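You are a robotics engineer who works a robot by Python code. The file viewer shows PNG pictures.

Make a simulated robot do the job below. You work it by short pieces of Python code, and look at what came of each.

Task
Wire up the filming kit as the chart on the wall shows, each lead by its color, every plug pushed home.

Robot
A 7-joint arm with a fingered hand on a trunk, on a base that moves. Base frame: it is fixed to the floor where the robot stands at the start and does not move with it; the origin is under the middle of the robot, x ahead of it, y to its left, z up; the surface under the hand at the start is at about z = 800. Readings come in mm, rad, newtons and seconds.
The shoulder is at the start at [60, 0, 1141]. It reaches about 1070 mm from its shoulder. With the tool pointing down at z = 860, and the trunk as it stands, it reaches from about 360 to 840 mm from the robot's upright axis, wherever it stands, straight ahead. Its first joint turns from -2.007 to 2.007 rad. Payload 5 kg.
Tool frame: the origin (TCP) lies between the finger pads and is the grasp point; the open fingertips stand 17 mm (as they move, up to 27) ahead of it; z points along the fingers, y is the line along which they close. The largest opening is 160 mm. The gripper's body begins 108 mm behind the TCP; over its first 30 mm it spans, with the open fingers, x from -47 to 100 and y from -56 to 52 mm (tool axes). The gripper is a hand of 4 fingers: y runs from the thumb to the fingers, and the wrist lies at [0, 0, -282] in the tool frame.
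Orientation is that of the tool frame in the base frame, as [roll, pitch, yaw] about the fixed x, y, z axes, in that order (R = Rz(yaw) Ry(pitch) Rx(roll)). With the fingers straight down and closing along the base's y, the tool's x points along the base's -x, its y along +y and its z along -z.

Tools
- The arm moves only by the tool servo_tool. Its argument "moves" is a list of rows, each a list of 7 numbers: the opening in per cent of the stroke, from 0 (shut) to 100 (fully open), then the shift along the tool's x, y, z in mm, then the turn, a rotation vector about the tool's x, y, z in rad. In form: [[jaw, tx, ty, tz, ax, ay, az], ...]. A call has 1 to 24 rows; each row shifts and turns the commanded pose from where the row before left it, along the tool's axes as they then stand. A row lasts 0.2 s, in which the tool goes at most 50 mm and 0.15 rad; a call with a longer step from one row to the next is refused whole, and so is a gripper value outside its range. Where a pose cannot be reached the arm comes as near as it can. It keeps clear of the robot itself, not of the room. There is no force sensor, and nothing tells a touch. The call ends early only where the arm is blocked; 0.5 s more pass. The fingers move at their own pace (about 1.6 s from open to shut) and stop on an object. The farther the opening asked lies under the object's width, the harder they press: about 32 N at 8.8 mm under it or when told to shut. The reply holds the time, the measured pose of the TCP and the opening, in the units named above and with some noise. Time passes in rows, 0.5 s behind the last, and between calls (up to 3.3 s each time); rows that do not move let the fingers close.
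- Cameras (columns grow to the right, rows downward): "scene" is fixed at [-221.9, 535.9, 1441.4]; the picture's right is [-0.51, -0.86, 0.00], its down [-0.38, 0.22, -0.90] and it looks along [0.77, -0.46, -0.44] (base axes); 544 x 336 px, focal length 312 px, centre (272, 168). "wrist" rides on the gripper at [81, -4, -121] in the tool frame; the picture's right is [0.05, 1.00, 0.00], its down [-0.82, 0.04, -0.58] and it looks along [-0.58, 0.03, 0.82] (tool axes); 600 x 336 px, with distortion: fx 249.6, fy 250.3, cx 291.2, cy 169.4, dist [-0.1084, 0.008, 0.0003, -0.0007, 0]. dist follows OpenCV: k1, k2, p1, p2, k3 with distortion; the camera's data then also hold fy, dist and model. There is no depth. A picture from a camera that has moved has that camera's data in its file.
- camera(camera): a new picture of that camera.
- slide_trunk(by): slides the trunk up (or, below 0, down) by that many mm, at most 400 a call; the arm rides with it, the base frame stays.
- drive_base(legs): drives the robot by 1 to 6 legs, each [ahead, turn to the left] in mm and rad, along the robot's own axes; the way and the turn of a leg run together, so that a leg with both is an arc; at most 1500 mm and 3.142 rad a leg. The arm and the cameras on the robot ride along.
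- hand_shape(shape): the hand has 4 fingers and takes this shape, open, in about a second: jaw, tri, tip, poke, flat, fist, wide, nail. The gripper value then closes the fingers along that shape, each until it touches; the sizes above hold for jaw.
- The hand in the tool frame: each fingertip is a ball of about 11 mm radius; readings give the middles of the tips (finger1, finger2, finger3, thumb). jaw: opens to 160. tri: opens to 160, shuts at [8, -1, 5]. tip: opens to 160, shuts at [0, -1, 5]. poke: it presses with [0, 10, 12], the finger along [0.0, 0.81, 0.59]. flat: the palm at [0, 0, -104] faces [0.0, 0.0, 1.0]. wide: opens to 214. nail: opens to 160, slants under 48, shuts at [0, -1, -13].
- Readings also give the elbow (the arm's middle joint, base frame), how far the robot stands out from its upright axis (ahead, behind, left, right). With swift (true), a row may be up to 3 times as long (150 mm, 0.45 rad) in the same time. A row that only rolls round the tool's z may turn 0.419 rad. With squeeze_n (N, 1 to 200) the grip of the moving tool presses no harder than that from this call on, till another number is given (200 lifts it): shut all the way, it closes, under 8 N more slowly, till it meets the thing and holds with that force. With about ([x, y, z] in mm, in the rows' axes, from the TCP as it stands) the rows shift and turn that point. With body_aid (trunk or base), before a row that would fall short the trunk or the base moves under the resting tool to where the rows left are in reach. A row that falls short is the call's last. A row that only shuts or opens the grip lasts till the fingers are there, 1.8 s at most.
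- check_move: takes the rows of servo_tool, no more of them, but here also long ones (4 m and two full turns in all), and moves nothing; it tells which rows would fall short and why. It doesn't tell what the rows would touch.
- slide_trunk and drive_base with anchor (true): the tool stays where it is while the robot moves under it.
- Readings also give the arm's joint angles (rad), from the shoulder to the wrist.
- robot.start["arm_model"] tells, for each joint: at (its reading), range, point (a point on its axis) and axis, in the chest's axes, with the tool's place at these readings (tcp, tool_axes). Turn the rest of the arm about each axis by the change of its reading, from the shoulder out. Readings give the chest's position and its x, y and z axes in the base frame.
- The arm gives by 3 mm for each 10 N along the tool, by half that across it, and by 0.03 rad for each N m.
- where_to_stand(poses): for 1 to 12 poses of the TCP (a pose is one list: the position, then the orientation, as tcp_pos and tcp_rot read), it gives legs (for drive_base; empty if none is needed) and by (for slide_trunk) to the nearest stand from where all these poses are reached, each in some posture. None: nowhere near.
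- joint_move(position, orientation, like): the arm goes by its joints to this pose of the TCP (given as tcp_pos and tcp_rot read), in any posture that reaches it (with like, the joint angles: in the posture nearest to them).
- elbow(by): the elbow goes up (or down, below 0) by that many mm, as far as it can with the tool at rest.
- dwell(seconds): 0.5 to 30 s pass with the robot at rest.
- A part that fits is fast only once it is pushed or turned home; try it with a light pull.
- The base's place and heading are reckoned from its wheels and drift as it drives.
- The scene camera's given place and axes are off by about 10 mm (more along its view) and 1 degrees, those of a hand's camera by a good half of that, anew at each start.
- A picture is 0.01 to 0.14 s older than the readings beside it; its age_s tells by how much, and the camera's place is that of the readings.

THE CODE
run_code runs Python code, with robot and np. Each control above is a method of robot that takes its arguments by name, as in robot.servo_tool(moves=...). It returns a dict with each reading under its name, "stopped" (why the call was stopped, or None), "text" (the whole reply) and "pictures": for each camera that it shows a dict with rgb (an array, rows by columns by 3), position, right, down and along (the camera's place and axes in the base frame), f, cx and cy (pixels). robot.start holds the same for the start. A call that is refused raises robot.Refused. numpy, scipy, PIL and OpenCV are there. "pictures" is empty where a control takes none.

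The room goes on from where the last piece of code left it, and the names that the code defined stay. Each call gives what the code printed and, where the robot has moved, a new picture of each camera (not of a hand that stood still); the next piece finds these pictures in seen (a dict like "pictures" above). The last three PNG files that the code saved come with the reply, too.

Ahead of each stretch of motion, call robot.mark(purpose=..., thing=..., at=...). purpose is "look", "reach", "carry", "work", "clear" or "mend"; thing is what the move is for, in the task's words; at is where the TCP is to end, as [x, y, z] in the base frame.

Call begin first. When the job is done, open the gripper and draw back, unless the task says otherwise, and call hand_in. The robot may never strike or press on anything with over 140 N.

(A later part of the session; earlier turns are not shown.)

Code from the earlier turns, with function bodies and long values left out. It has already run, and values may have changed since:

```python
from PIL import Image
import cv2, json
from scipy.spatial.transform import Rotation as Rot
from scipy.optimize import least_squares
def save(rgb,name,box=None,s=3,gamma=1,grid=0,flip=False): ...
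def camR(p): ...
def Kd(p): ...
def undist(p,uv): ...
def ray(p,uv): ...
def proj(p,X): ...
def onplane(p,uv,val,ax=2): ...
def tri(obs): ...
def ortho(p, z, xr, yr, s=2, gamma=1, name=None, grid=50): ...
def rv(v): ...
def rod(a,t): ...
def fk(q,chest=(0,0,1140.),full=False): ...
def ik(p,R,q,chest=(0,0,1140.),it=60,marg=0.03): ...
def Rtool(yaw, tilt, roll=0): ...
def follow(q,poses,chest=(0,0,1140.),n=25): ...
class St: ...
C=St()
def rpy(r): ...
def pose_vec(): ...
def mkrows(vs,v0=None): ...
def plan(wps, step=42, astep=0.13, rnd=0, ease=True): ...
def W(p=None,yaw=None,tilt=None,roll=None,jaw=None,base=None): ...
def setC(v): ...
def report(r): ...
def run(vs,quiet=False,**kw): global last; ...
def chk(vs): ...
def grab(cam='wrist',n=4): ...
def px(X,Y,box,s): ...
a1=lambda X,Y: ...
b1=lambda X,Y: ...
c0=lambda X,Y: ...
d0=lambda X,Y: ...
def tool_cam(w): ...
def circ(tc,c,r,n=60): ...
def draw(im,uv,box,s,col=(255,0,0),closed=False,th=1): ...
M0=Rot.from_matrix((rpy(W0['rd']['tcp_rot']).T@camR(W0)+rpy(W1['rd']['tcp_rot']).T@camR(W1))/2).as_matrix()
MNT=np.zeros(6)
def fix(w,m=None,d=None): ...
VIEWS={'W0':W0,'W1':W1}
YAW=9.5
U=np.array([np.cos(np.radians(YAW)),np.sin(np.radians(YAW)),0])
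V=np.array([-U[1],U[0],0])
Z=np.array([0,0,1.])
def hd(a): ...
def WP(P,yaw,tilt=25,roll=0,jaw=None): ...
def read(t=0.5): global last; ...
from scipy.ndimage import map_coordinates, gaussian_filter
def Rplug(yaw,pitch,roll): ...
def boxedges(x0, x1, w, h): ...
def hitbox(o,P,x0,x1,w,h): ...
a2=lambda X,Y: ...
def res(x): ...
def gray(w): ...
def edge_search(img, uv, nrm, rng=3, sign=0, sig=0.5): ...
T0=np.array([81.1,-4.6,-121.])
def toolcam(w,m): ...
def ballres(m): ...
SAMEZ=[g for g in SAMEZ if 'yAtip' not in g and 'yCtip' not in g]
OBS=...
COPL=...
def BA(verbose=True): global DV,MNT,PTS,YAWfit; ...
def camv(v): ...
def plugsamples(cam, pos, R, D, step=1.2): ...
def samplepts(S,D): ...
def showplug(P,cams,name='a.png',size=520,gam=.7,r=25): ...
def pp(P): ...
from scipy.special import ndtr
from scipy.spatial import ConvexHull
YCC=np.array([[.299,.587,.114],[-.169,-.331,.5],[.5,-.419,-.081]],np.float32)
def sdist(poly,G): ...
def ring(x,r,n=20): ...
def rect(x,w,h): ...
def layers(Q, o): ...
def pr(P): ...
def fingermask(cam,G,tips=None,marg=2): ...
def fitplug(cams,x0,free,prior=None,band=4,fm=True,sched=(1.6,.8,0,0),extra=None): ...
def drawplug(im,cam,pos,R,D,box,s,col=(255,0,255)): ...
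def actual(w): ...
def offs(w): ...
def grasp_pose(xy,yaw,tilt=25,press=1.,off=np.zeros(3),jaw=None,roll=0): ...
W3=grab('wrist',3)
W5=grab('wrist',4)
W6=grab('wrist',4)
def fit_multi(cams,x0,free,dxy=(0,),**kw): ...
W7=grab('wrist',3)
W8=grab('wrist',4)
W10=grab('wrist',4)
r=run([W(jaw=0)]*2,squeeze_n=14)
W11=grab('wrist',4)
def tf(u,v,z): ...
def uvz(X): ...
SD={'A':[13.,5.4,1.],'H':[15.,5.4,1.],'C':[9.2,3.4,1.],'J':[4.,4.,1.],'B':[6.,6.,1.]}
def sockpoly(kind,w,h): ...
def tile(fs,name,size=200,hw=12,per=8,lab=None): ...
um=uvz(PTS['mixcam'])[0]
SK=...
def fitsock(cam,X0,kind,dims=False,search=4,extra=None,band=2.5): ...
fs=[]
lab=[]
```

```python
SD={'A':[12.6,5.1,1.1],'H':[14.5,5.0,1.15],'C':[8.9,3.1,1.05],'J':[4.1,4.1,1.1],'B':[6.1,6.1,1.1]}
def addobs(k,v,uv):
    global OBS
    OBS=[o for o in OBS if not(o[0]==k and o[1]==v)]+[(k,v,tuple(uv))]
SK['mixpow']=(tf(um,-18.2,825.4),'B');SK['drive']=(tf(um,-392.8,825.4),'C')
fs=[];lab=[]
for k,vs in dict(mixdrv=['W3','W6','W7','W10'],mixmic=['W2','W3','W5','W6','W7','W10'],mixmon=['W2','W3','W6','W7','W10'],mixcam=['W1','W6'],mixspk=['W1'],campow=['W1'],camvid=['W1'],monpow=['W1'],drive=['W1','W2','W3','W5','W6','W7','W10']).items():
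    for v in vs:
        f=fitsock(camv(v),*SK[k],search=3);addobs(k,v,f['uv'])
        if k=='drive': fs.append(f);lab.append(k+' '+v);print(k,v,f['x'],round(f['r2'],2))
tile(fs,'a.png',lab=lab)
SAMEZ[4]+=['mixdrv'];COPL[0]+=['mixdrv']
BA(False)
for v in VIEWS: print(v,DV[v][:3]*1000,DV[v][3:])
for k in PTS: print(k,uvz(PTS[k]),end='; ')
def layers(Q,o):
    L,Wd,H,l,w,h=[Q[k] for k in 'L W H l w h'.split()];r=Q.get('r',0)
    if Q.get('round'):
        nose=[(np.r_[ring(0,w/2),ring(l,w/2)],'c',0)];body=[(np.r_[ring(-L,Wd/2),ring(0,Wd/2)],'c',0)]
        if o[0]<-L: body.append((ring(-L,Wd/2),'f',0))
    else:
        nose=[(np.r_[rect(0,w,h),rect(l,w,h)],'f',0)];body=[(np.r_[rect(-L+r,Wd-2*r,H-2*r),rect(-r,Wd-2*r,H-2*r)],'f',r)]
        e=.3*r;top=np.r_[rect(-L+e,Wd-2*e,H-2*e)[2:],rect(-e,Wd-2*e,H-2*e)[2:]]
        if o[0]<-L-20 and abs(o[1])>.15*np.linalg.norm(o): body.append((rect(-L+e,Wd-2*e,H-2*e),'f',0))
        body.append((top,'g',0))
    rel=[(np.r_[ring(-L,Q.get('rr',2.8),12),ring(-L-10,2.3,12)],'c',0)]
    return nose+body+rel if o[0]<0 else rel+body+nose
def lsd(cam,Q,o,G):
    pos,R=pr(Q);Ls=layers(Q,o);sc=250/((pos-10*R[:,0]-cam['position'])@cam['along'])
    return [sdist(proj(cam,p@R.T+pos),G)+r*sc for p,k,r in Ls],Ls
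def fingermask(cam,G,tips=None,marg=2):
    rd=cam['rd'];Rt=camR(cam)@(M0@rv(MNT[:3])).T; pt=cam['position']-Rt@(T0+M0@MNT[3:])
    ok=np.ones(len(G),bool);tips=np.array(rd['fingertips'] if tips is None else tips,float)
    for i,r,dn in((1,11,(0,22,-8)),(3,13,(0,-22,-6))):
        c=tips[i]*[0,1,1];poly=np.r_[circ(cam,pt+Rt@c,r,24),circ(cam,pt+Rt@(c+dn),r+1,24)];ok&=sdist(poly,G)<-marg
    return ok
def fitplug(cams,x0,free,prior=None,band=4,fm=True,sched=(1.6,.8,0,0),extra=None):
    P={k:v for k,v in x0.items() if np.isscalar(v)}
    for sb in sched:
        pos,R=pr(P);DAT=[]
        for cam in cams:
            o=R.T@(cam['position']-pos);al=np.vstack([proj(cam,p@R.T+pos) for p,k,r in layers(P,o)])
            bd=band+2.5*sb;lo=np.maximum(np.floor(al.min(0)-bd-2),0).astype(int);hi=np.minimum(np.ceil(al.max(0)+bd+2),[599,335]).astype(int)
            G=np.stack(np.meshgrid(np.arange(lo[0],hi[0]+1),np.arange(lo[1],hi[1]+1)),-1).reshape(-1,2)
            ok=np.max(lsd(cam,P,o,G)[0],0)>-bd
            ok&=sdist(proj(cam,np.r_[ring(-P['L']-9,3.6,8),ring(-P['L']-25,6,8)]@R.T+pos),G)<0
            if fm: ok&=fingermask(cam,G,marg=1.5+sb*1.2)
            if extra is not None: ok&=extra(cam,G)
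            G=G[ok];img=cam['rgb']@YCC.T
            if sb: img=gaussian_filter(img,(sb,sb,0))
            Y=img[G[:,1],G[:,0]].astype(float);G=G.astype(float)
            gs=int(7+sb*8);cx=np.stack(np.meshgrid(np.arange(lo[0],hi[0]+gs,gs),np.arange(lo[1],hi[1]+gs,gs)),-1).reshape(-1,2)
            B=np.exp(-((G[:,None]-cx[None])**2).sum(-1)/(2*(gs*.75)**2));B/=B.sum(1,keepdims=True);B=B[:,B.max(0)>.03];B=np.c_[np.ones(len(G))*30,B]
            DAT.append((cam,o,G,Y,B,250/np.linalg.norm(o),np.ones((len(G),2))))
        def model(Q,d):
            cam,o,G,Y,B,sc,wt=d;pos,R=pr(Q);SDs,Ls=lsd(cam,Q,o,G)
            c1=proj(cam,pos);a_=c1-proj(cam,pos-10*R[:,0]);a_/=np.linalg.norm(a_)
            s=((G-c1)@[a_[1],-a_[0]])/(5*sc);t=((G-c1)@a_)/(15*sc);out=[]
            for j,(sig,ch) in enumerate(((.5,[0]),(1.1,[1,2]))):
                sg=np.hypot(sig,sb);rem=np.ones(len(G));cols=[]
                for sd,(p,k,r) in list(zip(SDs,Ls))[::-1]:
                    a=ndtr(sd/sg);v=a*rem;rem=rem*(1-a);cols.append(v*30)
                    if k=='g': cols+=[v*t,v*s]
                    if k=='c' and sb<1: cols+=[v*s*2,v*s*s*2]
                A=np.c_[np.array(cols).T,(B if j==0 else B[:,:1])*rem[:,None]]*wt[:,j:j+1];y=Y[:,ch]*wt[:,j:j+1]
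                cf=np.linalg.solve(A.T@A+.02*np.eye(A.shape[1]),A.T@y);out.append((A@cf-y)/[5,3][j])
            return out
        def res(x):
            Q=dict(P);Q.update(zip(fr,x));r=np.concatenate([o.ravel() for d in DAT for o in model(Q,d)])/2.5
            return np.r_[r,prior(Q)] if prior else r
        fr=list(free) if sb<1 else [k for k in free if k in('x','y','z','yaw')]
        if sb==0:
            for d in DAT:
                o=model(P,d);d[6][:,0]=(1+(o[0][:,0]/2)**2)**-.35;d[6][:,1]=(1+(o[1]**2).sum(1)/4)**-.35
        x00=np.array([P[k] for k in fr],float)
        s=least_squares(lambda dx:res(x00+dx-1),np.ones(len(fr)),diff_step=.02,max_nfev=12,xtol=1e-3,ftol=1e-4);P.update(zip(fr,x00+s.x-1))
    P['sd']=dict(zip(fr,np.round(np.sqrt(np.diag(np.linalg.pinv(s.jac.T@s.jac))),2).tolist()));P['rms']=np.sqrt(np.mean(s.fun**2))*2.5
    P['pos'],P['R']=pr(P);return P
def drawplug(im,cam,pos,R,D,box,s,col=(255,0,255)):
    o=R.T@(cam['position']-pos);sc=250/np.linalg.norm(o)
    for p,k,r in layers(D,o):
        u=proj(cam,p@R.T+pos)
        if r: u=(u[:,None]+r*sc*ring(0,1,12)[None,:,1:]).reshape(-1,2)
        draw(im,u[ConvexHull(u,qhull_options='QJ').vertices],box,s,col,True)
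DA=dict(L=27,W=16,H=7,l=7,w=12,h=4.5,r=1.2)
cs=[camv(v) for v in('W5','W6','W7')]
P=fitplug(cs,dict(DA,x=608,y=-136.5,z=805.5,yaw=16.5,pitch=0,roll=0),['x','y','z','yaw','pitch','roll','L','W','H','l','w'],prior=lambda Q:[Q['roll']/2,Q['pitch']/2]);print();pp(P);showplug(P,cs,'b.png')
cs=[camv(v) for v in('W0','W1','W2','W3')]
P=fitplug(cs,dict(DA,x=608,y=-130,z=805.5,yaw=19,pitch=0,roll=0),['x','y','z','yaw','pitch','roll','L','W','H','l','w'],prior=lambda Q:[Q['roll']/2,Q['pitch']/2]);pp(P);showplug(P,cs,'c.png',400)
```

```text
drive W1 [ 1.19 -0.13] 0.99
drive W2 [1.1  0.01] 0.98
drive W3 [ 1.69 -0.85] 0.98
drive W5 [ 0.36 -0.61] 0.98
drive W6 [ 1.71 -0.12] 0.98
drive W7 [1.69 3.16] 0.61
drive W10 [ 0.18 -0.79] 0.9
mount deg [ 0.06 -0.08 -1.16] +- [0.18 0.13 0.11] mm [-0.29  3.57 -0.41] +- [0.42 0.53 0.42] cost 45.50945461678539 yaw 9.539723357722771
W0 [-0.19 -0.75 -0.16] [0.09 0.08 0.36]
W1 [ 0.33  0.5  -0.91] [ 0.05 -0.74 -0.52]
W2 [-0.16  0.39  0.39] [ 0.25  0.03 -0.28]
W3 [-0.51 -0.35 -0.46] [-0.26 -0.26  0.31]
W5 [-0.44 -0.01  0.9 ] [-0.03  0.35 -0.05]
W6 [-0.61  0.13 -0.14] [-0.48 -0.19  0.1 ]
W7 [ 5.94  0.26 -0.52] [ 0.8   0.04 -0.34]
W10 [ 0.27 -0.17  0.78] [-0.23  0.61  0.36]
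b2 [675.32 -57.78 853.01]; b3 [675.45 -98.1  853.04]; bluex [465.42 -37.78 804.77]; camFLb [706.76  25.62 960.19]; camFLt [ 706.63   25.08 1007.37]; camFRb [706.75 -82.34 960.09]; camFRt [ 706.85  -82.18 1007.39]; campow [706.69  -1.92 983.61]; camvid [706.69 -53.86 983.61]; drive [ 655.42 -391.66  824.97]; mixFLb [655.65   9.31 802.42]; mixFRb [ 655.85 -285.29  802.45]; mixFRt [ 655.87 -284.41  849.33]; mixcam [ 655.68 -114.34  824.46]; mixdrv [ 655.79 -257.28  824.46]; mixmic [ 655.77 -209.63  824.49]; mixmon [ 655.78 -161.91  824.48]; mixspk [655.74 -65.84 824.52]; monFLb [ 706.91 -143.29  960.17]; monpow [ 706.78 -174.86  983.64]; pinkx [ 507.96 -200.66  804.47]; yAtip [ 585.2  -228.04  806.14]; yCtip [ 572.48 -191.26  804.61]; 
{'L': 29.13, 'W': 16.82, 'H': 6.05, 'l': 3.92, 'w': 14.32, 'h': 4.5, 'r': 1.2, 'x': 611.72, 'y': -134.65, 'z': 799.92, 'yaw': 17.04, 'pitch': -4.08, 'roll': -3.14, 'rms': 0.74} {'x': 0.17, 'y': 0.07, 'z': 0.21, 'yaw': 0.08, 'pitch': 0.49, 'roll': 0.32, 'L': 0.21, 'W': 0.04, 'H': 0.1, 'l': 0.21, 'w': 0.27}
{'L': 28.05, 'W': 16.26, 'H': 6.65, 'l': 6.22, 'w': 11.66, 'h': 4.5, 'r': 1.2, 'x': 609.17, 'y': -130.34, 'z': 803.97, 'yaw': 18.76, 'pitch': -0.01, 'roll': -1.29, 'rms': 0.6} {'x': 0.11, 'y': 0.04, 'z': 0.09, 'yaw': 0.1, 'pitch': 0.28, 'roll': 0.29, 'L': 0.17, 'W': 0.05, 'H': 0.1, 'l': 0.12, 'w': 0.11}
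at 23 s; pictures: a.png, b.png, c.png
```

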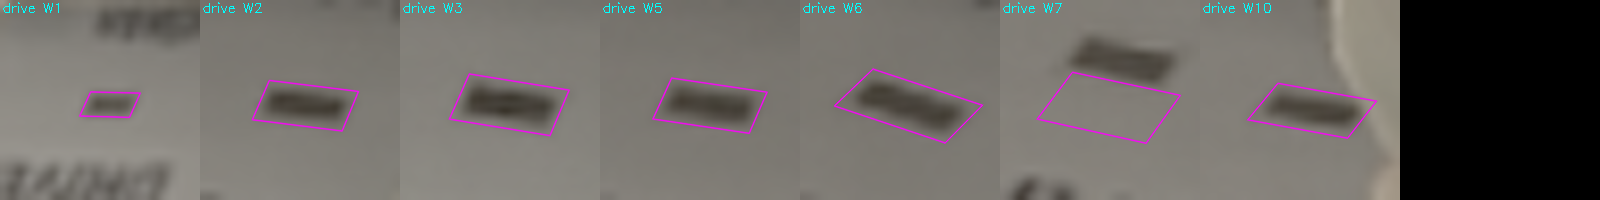

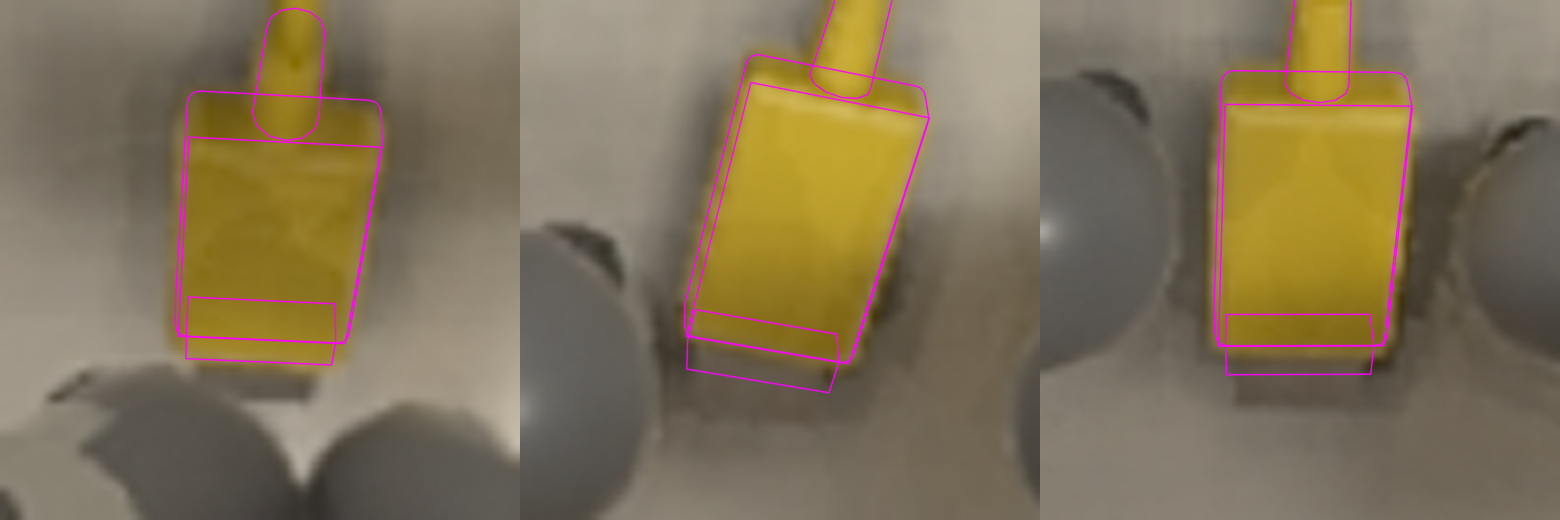

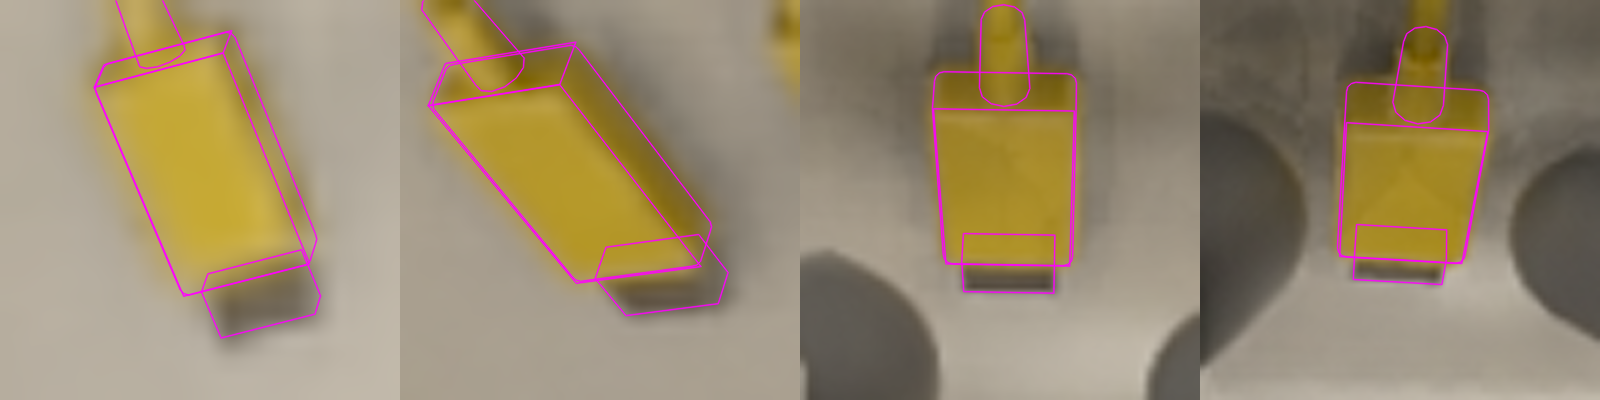

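```python
OBS=[o for o in OBS if not(o[0]=='drive' and o[1]=='W7')]
for k in SK:
    if k in PTS: SK[k]=(PTS[k],SK[k][1])
DV['W7']=np.zeros(6)
for v,w in dict(W8=W8,W11=W11).items(): VIEWS[v]=w;DV[v]=np.zeros(6)
for k,vs in dict(mixdrv=['W8','W11'],mixmic=['W8','W11'],mixmon=['W8','W11'],drive=['W7','W8','W11']).items():
    for v in vs:
        f=fitsock(camv(v),*SK[k],search=1.5);print(k,v,f['x'],round(f['r2'],2))
        if f['r2']>.75: addobs(k,v,f['uv'])
BA(False)
for v in VIEWS: print(v,DV[v][:3]*1000,DV[v][3:])
DA=dict(L=28,W=16.2,H=6.7,l=6.3,w=11.8,h=4.5,r=1.2)
cs=[camv(v) for v in('W5','W6','W7')]
P=fitplug(cs,dict(DA,x=611,y=-135.8,z=804,yaw=16.8,pitch=0,roll=0),['x','y','z','yaw','L','W','H','l','w'],sched=(.7,0,0));pp(P);showplug(P,cs,'b.png',450)
P8=fitplug([camv('W8')],dict(P),['x','y','z','yaw','pitch','roll'],sched=(.7,0,0),prior=lambda Q:[(Q['z']-P['z'])/.5,Q['roll']/2,Q['pitch']/2]);pp(P8)
def toolof(cam):
    Rt=camR(cam)@(M0@rv(MNT[:3])).T; return cam['position']-Rt@(T0+M0@MNT[3:]),Rt
def intool(P,cam):
    pt,Rt=toolof(cam);return Rt.T@(P['pos']-pt),Rt.T@P['R']
def fromtool(h,cam,D):
    pt,Rt=toolof(cam);pos=pt+Rt@h[0];R=Rt@h[1];y,p,r=Rot.from_matrix(R).as_euler('ZYX',degrees=True)
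    return dict({k:v for k,v in D.items() if np.isscalar(v)},x=pos[0],y=pos[1],z=pos[2],yaw=y,pitch=-p,roll=r,pos=pos,R=R)
h8=intool(P8,camv('W8'));print(h8[0])
Q0_=fromtool(h8,camv('W11'),P)
P11=fitplug([camv('W11')],Q0_,['x','y','z','yaw','pitch','roll'],sched=(.7,0,0),prior=lambda Q:[(Q['z']-Q0_['z'])/.5,(Q['roll']-Q0_['roll'])/2,(Q['pitch']-Q0_['pitch'])/2]);pp(P11);h11=intool(P11,camv('W11'));print(h11[0])
showplug(P11,[camv('W11')],'c.png',450)
print('shelf edge',uvz(onplane(camv('W0'),d0(900,530),959.6)),uvz(onplane(camv('W0'),d0(900,503),944.6)))
```

```text
mixdrv W8 [-1.38 -1.15] 0.94
mixdrv W11 [-0.84 -0.26] 0.77
mixmic W8 [-1.34 -1.16] 0.93
mixmic W11 [-0.96 -0.27] 0.86
mixmon W8 [-1.25 -1.17] 0.85
mixmon W11 [-1.05 -0.39] 0.84
drive W7 [-1.04 -1.19] 0.98
drive W8 [-1.5  -1.72] 0.98
drive W11 [-0.83 -0.51] 0.91
mount deg [ 0.02 -0.2  -1.11] +- [0.17 0.13 0.11] mm [ 0.04  3.42 -0.61] +- [0.41 0.5  0.42] cost 30.96065345555229 yaw 9.479722987149795
W0 [ 0.33 -0.58 -0.05] [0.06 0.23 0.34]
W1 [ 0.39  0.55 -0.59] [ 0.15 -0.76 -0.7 ]
W2 [-0.03  0.63 -0.03] [ 0.27 -0.18 -0.5 ]
W3 [-0.16 -0.03 -0.94] [-0.23 -0.53  0.1 ]
W5 [-0.3   0.27  0.4 ] [-0.04  0.12 -0.23]
W6 [-0.34  0.42 -0.57] [-0.4  -0.5  -0.14]
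W7 [-0.12 -0.36  0.16] [0.73 0.05 0.04]
W10 [0.56 0.03 0.33] [-0.13  0.31  0.12]
W8 [-0.09 -0.61  0.69] [-0.03  0.79  0.77]
W11 [0.52 0.01 0.34] [-0.19  0.34  0.18]
{'L': 27.29, 'W': 16.28, 'H': 7.0, 'l': 7.51, 'w': 11.98, 'h': 4.5, 'r': 1.2, 'x': 609.03, 'y': -136.2, 'z': 803.89, 'yaw': 16.82, 'pitch': 0.0, 'roll': 0.0, 'rms': 0.75} {'x': 0.11, 'y': 0.05, 'z': 0.14, 'yaw': 0.07, 'L': 0.07, 'W': 0.04, 'H': 0.1, 'l': 0.19, 'w': 0.24}
{'L': 27.29, 'W': 16.28, 'H': 7.0, 'l': 7.51, 'w': 11.98, 'h': 4.5, 'r': 1.2, 'x': 609.05, 'y': -134.66, 'z': 803.41, 'yaw': 16.23, 'pitch': 2.23, 'roll': -4.49, 'rms': 0.77} {'x': 0.25, 'y': 0.15, 'z': 0.32, 'yaw': 0.23, 'pitch': 0.41, 'roll': 0.73}
[-18.71  -1.23  -1.13]
{'L': 27.29, 'W': 16.28, 'H': 7.0, 'l': 7.51, 'w': 11.98, 'h': 4.5, 'r': 1.2, 'x': 608.93, 'y': -136.04, 'z': 836.24, 'yaw': 16.27, 'pitch': 4.14, 'roll': -2.3, 'rms': 0.81} {'x': 0.25, 'y': 0.11, 'z': 0.32, 'yaw': 0.15, 'pitch': 0.52, 'roll': 0.73}
[-19.1   -1.03   0.36]
shelf edge [ 694.86 -118.45  959.6 ] [ 699.25 -118.61  944.6 ]
at 23 s; pictures: b.png, c.png
```

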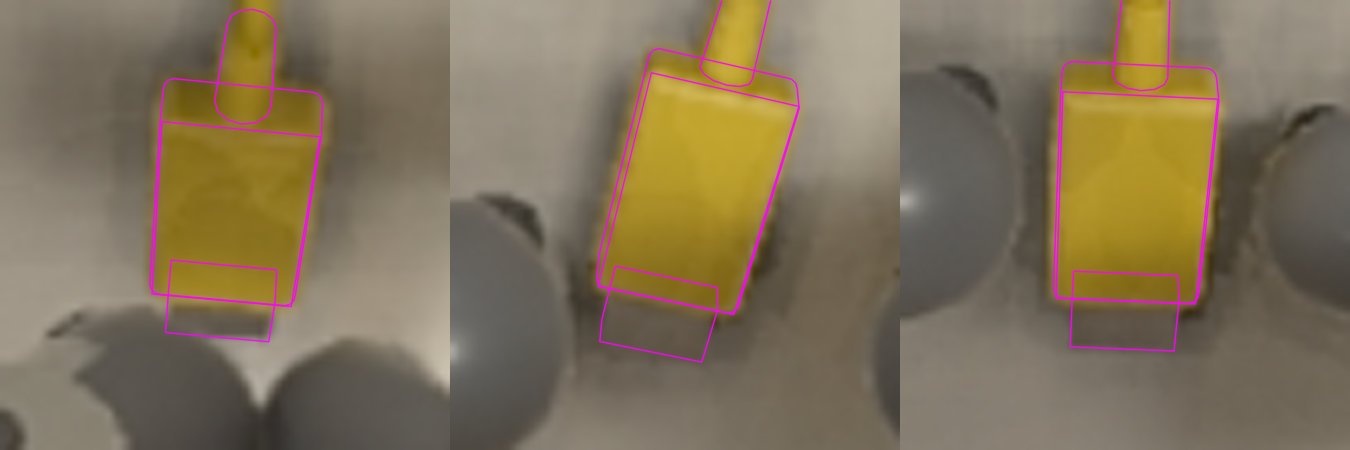

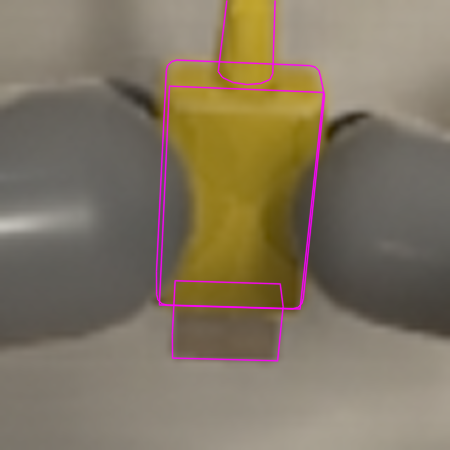

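```python
ZT=800.5
DA=dict(L=27.4,W=16.25,H=6.9,l=7.2,w=12,h=4.5,r=1.2)
cam=camv('W11');pt,Rt=toolof(cam)
Pin=fitplug([cam],dict(Q0_,**DA,z=pt[2]+.9,pitch=0,roll=0),['x','y','yaw','roll'],sched=(.7,0,0),prior=lambda Q:[Q['roll']/1.]);pp(Pin);hin=intool(Pin,cam);print(hin[0])
def pose_for(h,D,X,gap,R=None):
    # tool pose that puts the plug tip `gap` mm before socket centre X, plug square to it
    Rp=Rplug(YAW,0,0) if R is None else R; Rt=Rp@h[1].T; p=X-Rp[:,0]*(gap+D['l'])-Rt@h[0]
    y,a,b=Rot.from_matrix(Rt@np.diag([-1.,1,-1])).as_euler('ZXY',degrees=True)
    y+=360*round((C.yaw-y)/360)
    return W(p,y,-b,a)
SK['chglight']=(tf(655.7,247,824.5),'A')
w=pose_for(hin,DA,SK['chglight'][0],13);print(w)
w[:3]-=[.6,-.7,1.1]
vs=plan([W(tf(565,-170,865),14),W(tf(580,200,865),w[3],w[4],w[5]),W(w[:3]-U*22+Z*4,base=w),w],rnd=50)
chk(vs)
robot.mark(purpose='carry',thing='yellow lead, wide plug to CHARGER light',at=list(w[:3].round()))
r=run(vs);print(r['fingertips'],r['joint angles'])
W12=grab('wrist',4);print(offs(W12))
save(W12['rgb'],'a.png',(110,120,400,270),5.5,.8);
```

```text
{'L': 27.4, 'W': 16.25, 'H': 6.9, 'l': 7.2, 'w': 12.0, 'h': 4.5, 'r': 1.2, 'x': 607.7, 'y': -136.41, 'z': 837.51, 'yaw': 16.55, 'pitch': 0.0, 'roll': -0.76, 'rms': 0.83} {'x': 0.05, 'y': 0.09, 'yaw': 0.19, 'roll': 0.57}
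[-17.82  -1.01  -0.91]
[568.27 346.63 823.61   9.36   0.03   1.67   0.  ]
every row is in reach
fingertips at the last pose, as now bent (base frame): [[521.0, 449.0, 828.0], [566.0, 360.0, 836.0], [582.0, 448.0, 823.0], [571.0, 329.0, 837.0]]
t 26.4 tcp [568.4, 348.1, 822.2] err [ 0.73  0.77 -0.31] roterr(mrad) [ 5. -2.  4.] w 8.4 stop None
[[29.9, 96.2, 4.8], [-0.2, 13.4, -11.7], [-29.5, 94.1, 3.8], [-0.6, -18.6, -14.2]] [-0.457, 0.859, 0.185, 1.55, -0.389, 0.852, -1.26]
(array([-0.16,  0.85, -0.85]), array([ 3.92, -1.92,  3.54]))
at 27 s; pictures: scene, wrist, a.png
```

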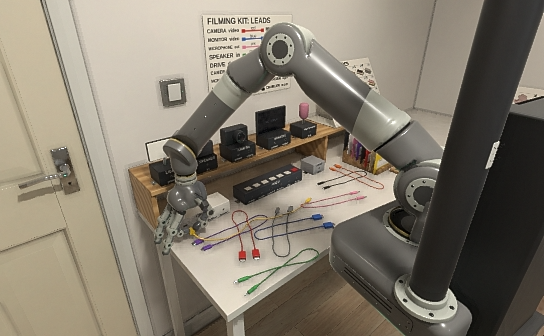

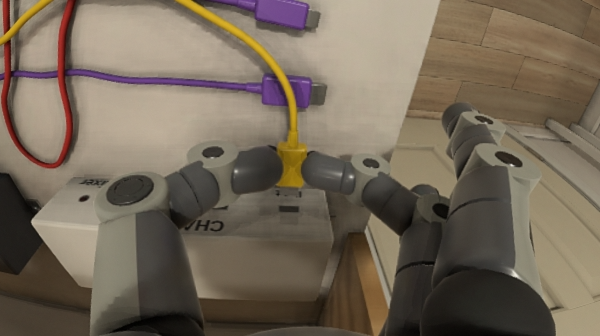

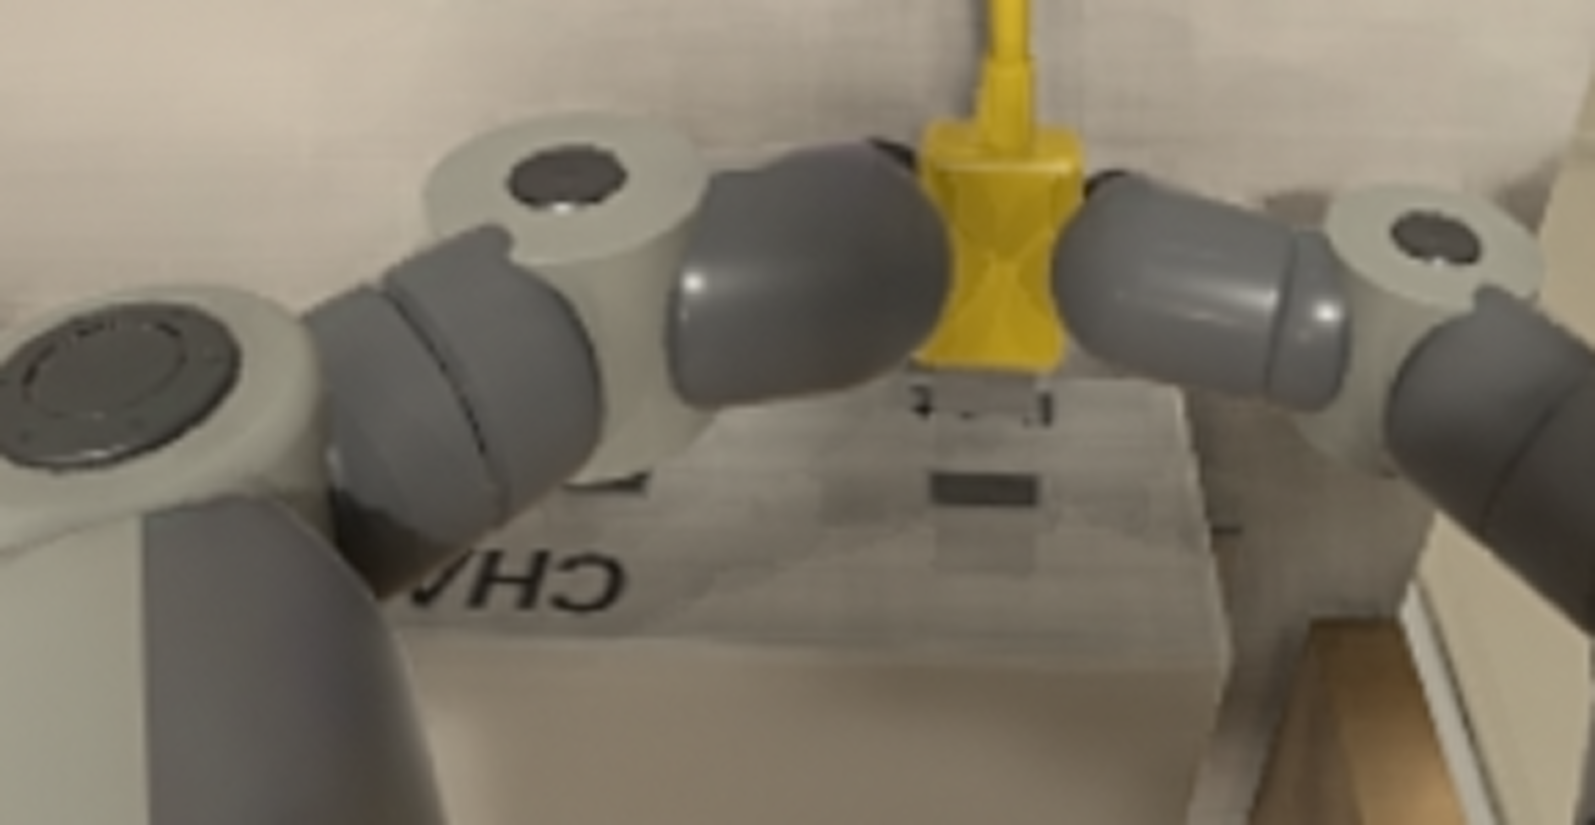

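```python
cam=fix(W12)
f=fitsock(cam,*SK['chglight'],search=3);print(uvz(f['X']),f['r2'])
f2=fitsock(cam,tf(655.7,103.5,824.5),'B',search=3);print(uvz(f2['X']),f2['r2'])
Q=fromtool(hin,cam,DA)
P=fitplug([cam],Q,['x','y','yaw','roll'],sched=(.7,0,0),prior=lambda q:[q['roll']/1.]);pp(P);print(intool(P,cam)[0],'tip',uvz(P['pos']+P['R'][:,0]*DA['l']))
def showalign(cam,P,f,name='a.png',box=None,s=12):
    c=proj(cam,P['pos']);box=box or (int(c[0])-32,int(c[1])-50,int(c[0])+32,int(c[1])+36)
    im0=save(cam['rgb'],None,box,s,.8);im=im0.copy();drawplug(im,cam,P['pos'],P['R'],P,box,s)
    if f: draw(im,f['polys'][1],box,s,(0,255,255),True)
    Image.fromarray(np.hstack([im0,im])).save(name)
showalign(cam,P,f,s=9)
```

```text
[655.7  249.37 824.7 ] 0.975804452034972
[655.7  106.99 824.41] 0.9911764649394246
{'L': 27.4, 'W': 16.25, 'H': 6.9, 'l': 7.2, 'w': 12.0, 'h': 4.5, 'r': 1.2, 'x': 585.7, 'y': 349.99, 'z': 822.59, 'yaw': 9.45, 'pitch': 0.15, 'roll': -0.11, 'rms': 0.84} {'x': 0.04, 'y': 0.1, 'yaw': 0.22, 'roll': 0.48}
[-18.24  -1.2   -0.91] tip [642.63 248.52 822.61]
at 27 s; pictures: a.png
```

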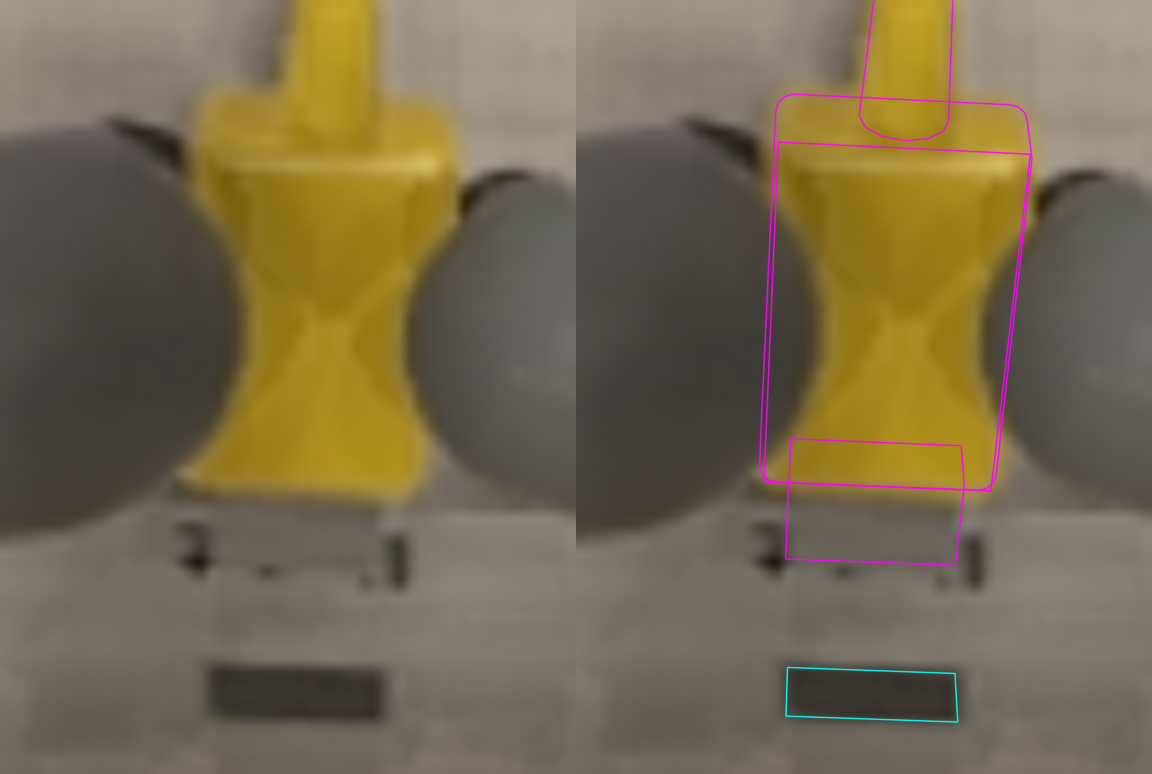

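```python
robot.mark(purpose='work',thing='yellow lead, wide plug into CHARGER light',at=list((C.p+U*20).round()))
d=tf(10.8,.85,2.05)
r=run([W(C.p+tf(5,.85,2.05)),W(C.p+d)])
W13=grab('wrist',4);print(offs(W13));cam=fix(W13)
def plugmask(P):
    def m(cam,G):
        o=P['R'].T@(cam['position']-P['pos']);return np.max(lsd(cam,P,o,G.astype(float))[0],0)<-1
    return m
P=fromtool(intool(P,fix(W12)),cam,DA);print('tip',uvz(P['pos']+P['R'][:,0]*DA['l']))
f=fitsock(cam,f['X'],'A',search=1,extra=plugmask(P));print(uvz(f['X']),f['r2'])
f2=fitsock(cam,f2['X'],'B',search=1.5);print(uvz(f2['X']),f2['r2'])
showalign(cam,P,f,s=9)
```

```text
t 27.3 tcp [578.5, 350.2, 827.0] err [0.32 0.25 2.44] roterr(mrad) [4. 0. 4.] w 8.4 stop None
(array([ 1.28, -0.54,  1.64]), array([ 2.76, -2.73,  5.88]))
tip [654.62 247.82 827.17]
[655.7  248.72 822.52] 0.5922535845987209
[655.7  108.99 828.36] 0.9887433398215351
at 28 s; pictures: scene, wrist, a.png
```

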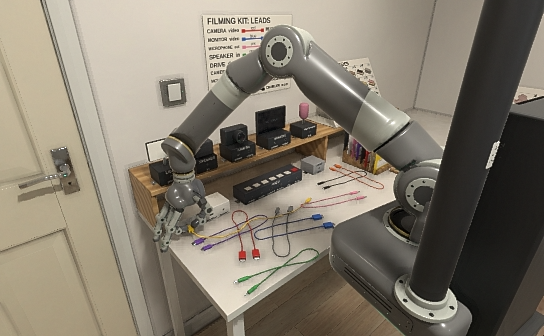

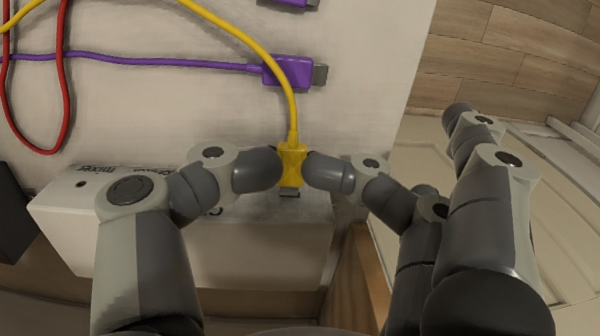

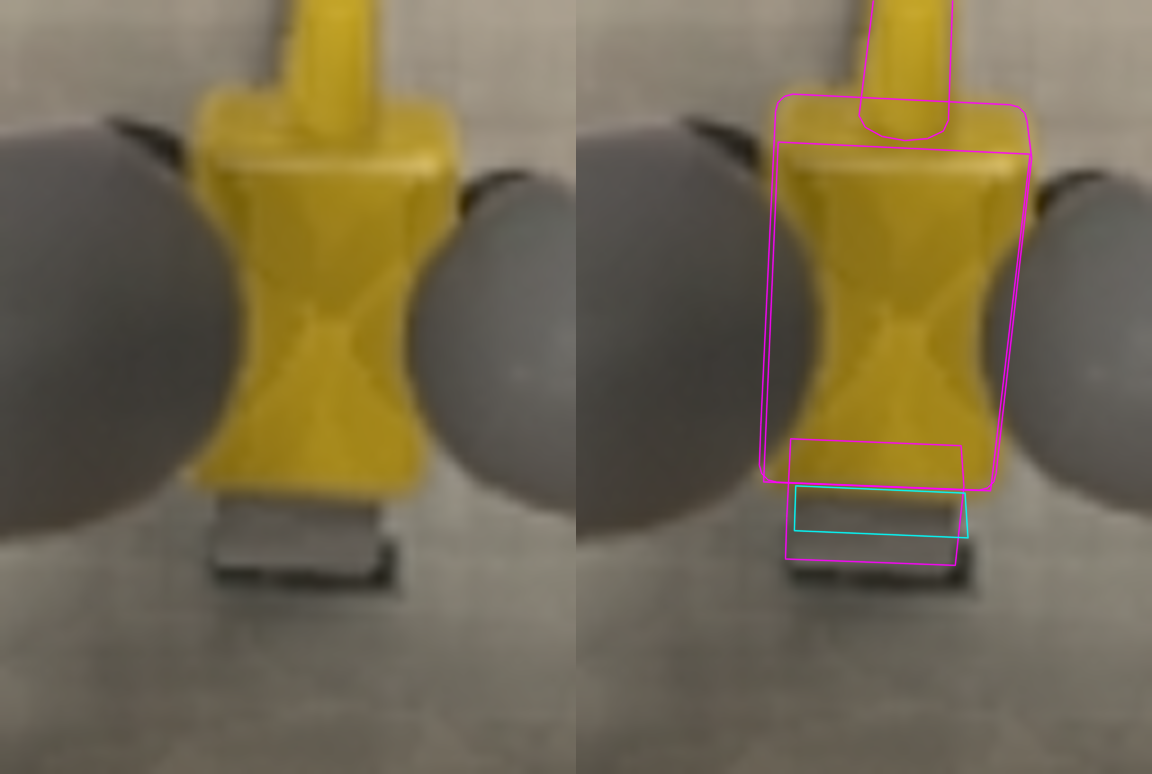

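```python
def moved(cam,w):
    # camera pose predicted from an earlier solved camera plus the commanded motion since
    a,b=cam['cmd'],w['cmd'];Ra,Rb=Rtool(*a[3:6]),Rtool(*b[3:6]);o=fix(w)
    o['position']=b[:3]+Rb@Ra.T@(cam['position']-a[:3]);o['right'],o['down'],o['along']=(Rb@Ra.T@camR(cam)).T;return o
c12=fix(W12);c13=moved(c12,W13)
for c in(c12,c13,fix(W13)):
    f2=fitsock(c,tf(655.7,107,824.5),'B',search=4);print(uvz(f2['X']),f2['r2'])
def track(c0,c1,X,n,hw=9,s=2,rng=4):
    # patch on the plane through X with normal n; returns uv in c1 of the point X as seen in c0
    a=np.cross(n,V) if abs(n@V)<.9 else U;a=a/np.linalg.norm(a);b=np.cross(n,a)
    def rec(c,h):
        t=np.arange(-h*s,h*s+1)/s;Pw=X+t[:,None,None]*a+t[None,:,None]*b;uv=proj(c,Pw).astype(np.float32)
        g=cv2.remap(gray(c),uv[...,0],uv[...,1],cv2.INTER_CUBIC);return g
    m=cv2.matchTemplate(rec(c1,hw+rng),rec(c0,hw),cv2.TM_CCOEFF_NORMED);i,j=np.unravel_index(m[1:-1,1:-1].argmax(),m[1:-1,1:-1].shape);i+=1;j+=1
    di=.5*(m[i-1,j]-m[i+1,j])/(m[i-1,j]-2*m[i,j]+m[i+1,j]);dj=.5*(m[i,j-1]-m[i,j+1])/(m[i,j-1]-2*m[i,j]+m[i,j+1])
    d=a*((i+di)/s-rng)+b*((j+dj)/s-rng);return proj(c1,X+d),m[i,j],d
for nm,uv,z in(('purA tip',(319,95),806),('purA rear',(262,88),806),('redx',(62,74),802.5),('redloop',(52,164),802.5)):
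    X=onplane(c12,uv,z);t=track(c12,c13,X,Z);print(nm,uvz(t[2]),t[1])
print(W12['rd']['joint angles'],W13['rd']['joint angles'],W12['rd']['chest position'],W13['rd']['chest position'],W12['rd']['robot x, y, heading'],W13['rd']['robot x, y, heading'])
for w in(W12,W13): print(fk(w['rd']['joint angles'])[0]-w['cmd'][:3])
```

```text
[655.7  106.99 824.41] 0.9911764642152855
[655.7  108.62 823.95] 0.9892017105874132
[655.7  108.99 828.36] 0.9886991321997709
purA tip [ 0.48  0.58 -0.  ] 0.9828132
purA rear [ 4.37 -5.52  0.  ] 0.41289905
redx [ 0.51  1.77 -0.  ] 0.98127466
redloop [ 0.03  2.02 -0.  ] 0.97751963
[-0.457, 0.859, 0.185, 1.55, -0.389, 0.852, -1.26] [-0.452, 0.873, 0.185, 1.511, -0.396, 0.883, -1.279] [-0.4, 0.6, 1142.6] [0.0, 0.8, 1142.6] [-5.2, 2.2, -0.0] [-5.2, 2.2, -0.0]
[ 0.53  0.78 -1.47]
[ 0.43 -0.73 -0.58]
at 28 s; pictures: none, as the robot has not moved
```

```python
r=run([W(C.p+tf(1.5,.7,-.9)),W(C.p+tf(5,.7,-.9))])
W14=grab('wrist',4);print(offs(W14))
def cmp(ws,name='a.png',box=(262,138,322,216),s=9,g=.8): Image.fromarray(np.hstack([save(w['rgb'],None,box,s,g) for w in ws])).save(name)
cmp([W12,W13,W14])
c14=moved(c12,W14)
f2=fitsock(c14,tf(655.7,107,824.5),'B',search=4);print(uvz(f2['X']),f2['r2'])
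for nm,uv,z in(('purA tip',(319,95),806),('redx',(62,74),802.5),('redloop',(52,164),802.5)):
    X=onplane(c12,uv,z);t=track(c12,c14,X,Z);print(nm,uvz(t[2]),t[1])
```

```text
t 28.3 tcp [582.0, 350.4, 824.4] err [-1.   -1.06  0.74] roterr(mrad) [4. 0. 4.] w 7.6 stop None
(array([-1.18, -1.47, -0.01]), array([1.56, 1.39, 3.74]))
[655.7  110.27 825.95] 0.9851267898670224
purA tip [ 2.1   0.63 -0.  ] 0.95658916
redx [ 2.01  1.46 -0.  ] 0.9825576
redloop [ 1.64  1.65 -0.  ] 0.9847188
at 28 s; pictures: scene, wrist, a.png
```

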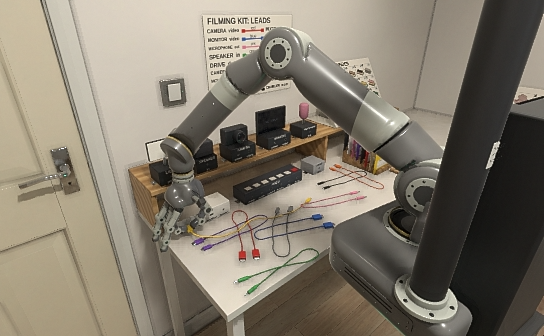

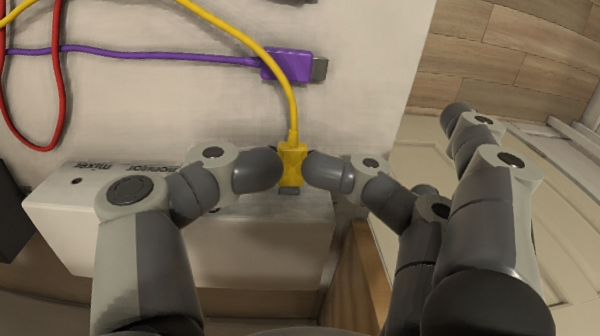

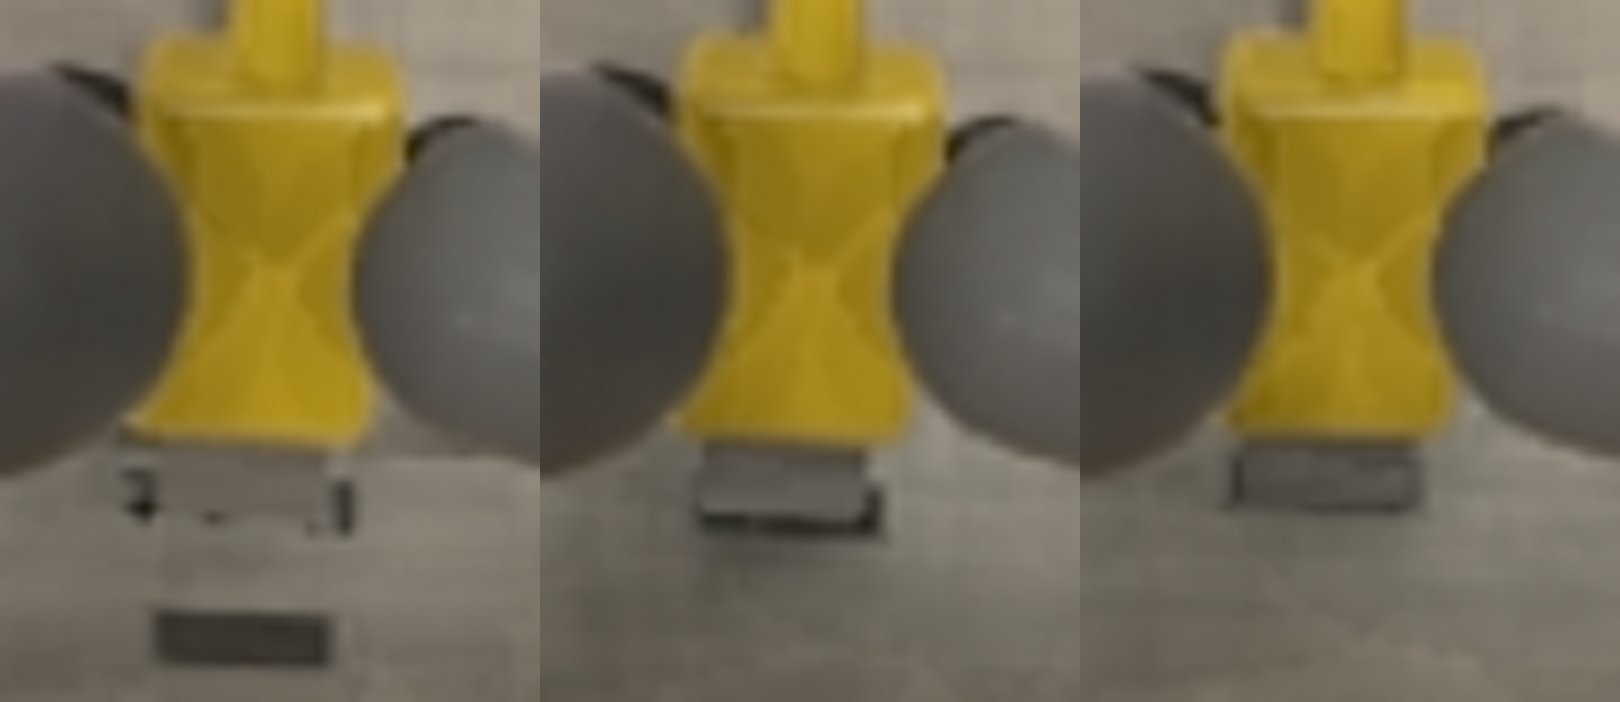

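```python
r=run([W(C.p+tf(2,0,0)),W(C.p+tf(4,0,0))])
W15=grab('wrist',4);print(offs(W15))
cmp([W13,W14,W15])
c15=moved(c12,W15)
for nm,uv,z in(('purA tip',(319,95),806),('redx',(62,74),802.5),('redloop',(52,164),802.5)):
    X=onplane(c12,uv,z);t=track(c12,c15,X,Z,rng=6);print(nm,uvz(t[2]),t[1])
```

```text
t 29.0 tcp [585.8, 352.5, 822.9] err [-1.14  0.38 -0.76] roterr(mrad) [4. 0. 4.] w 7.3 stop None
(array([-0.77, -0.65,  2.16]), array([ 4.41, -0.05,  4.16]))
purA tip [ 2.66  0.66 -0.  ] 0.9668121
redx [ 2.48  1.77 -0.  ] 0.9776512
redloop [ 2.18  2.04 -0.  ] 0.9675384
at 29 s; pictures: scene, wrist, a.png
```

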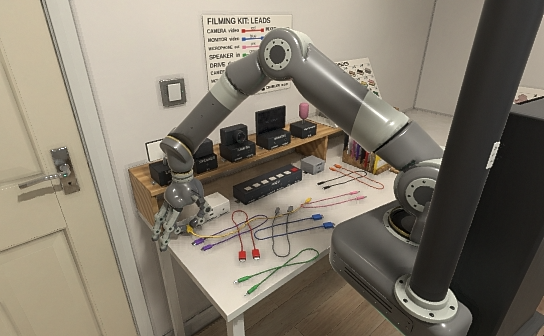

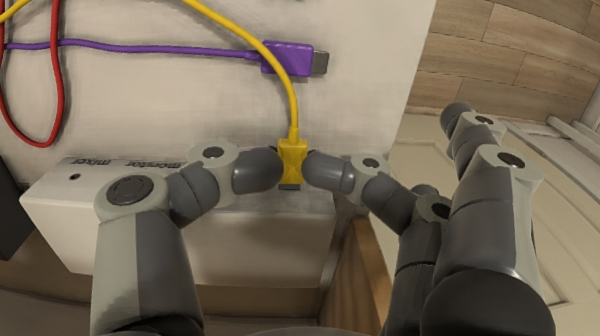

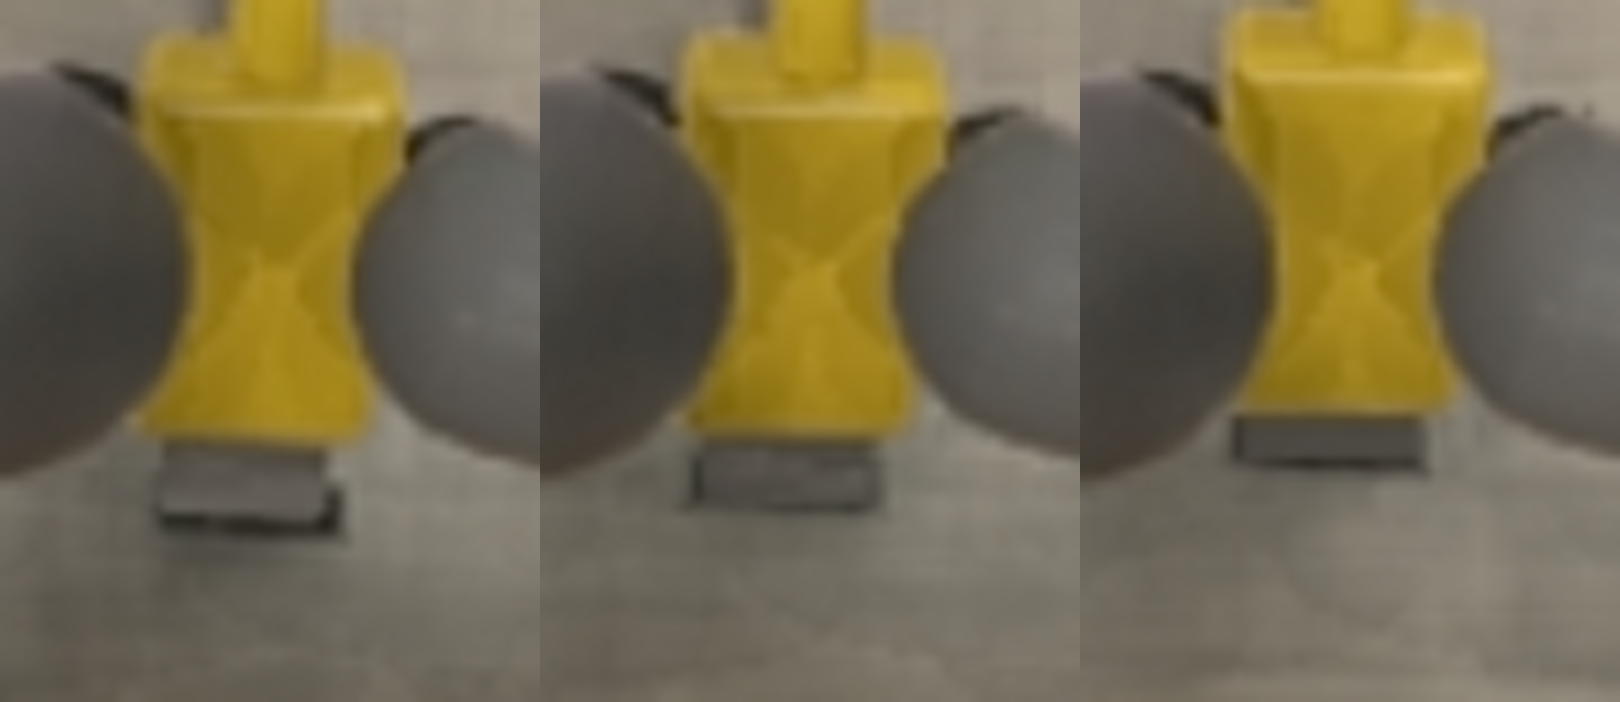

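```python
r=run([W(C.p),W(C.p+tf(1.5,0,0)),W(C.p+tf(3,0,0))],squeeze_n=30);print(r['fingertips'])
W16=grab('wrist',4);print(offs(W16))
cmp([W14,W15,W16],box=(262,128,322,206))
c16=moved(c12,W16)
for nm,uv,z in(('purA tip',(319,95),806),('redx',(62,74),802.5),('redloop',(52,164),802.5)):
    X=onplane(c12,uv,z);t=track(c12,c16,X,Z,rng=7);print(nm,uvz(t[2]),t[1])
```

```text
t 29.7 tcp [586.4, 352.4, 824.6] err [-3.5  -0.22  0.94] roterr(mrad) [3. 2. 4.] w 5.9 stop None
[[29.8, 95.2, 3.7], [0.3, 15.3, -10.7], [-30.5, 95.9, 4.6], [0.0, -17.9, -12.6]]
(array([-2.43, -0.47,  1.73]), array([3.7 , 0.01, 3.5 ]))
purA tip [ 4.69  0.49 -0.  ] 0.9612324
redx [ 4.73  1.69 -0.  ] 0.97787654
redloop [ 4.07  1.88 -0.  ] 0.9744903
at 30 s; pictures: scene, wrist, a.png
```

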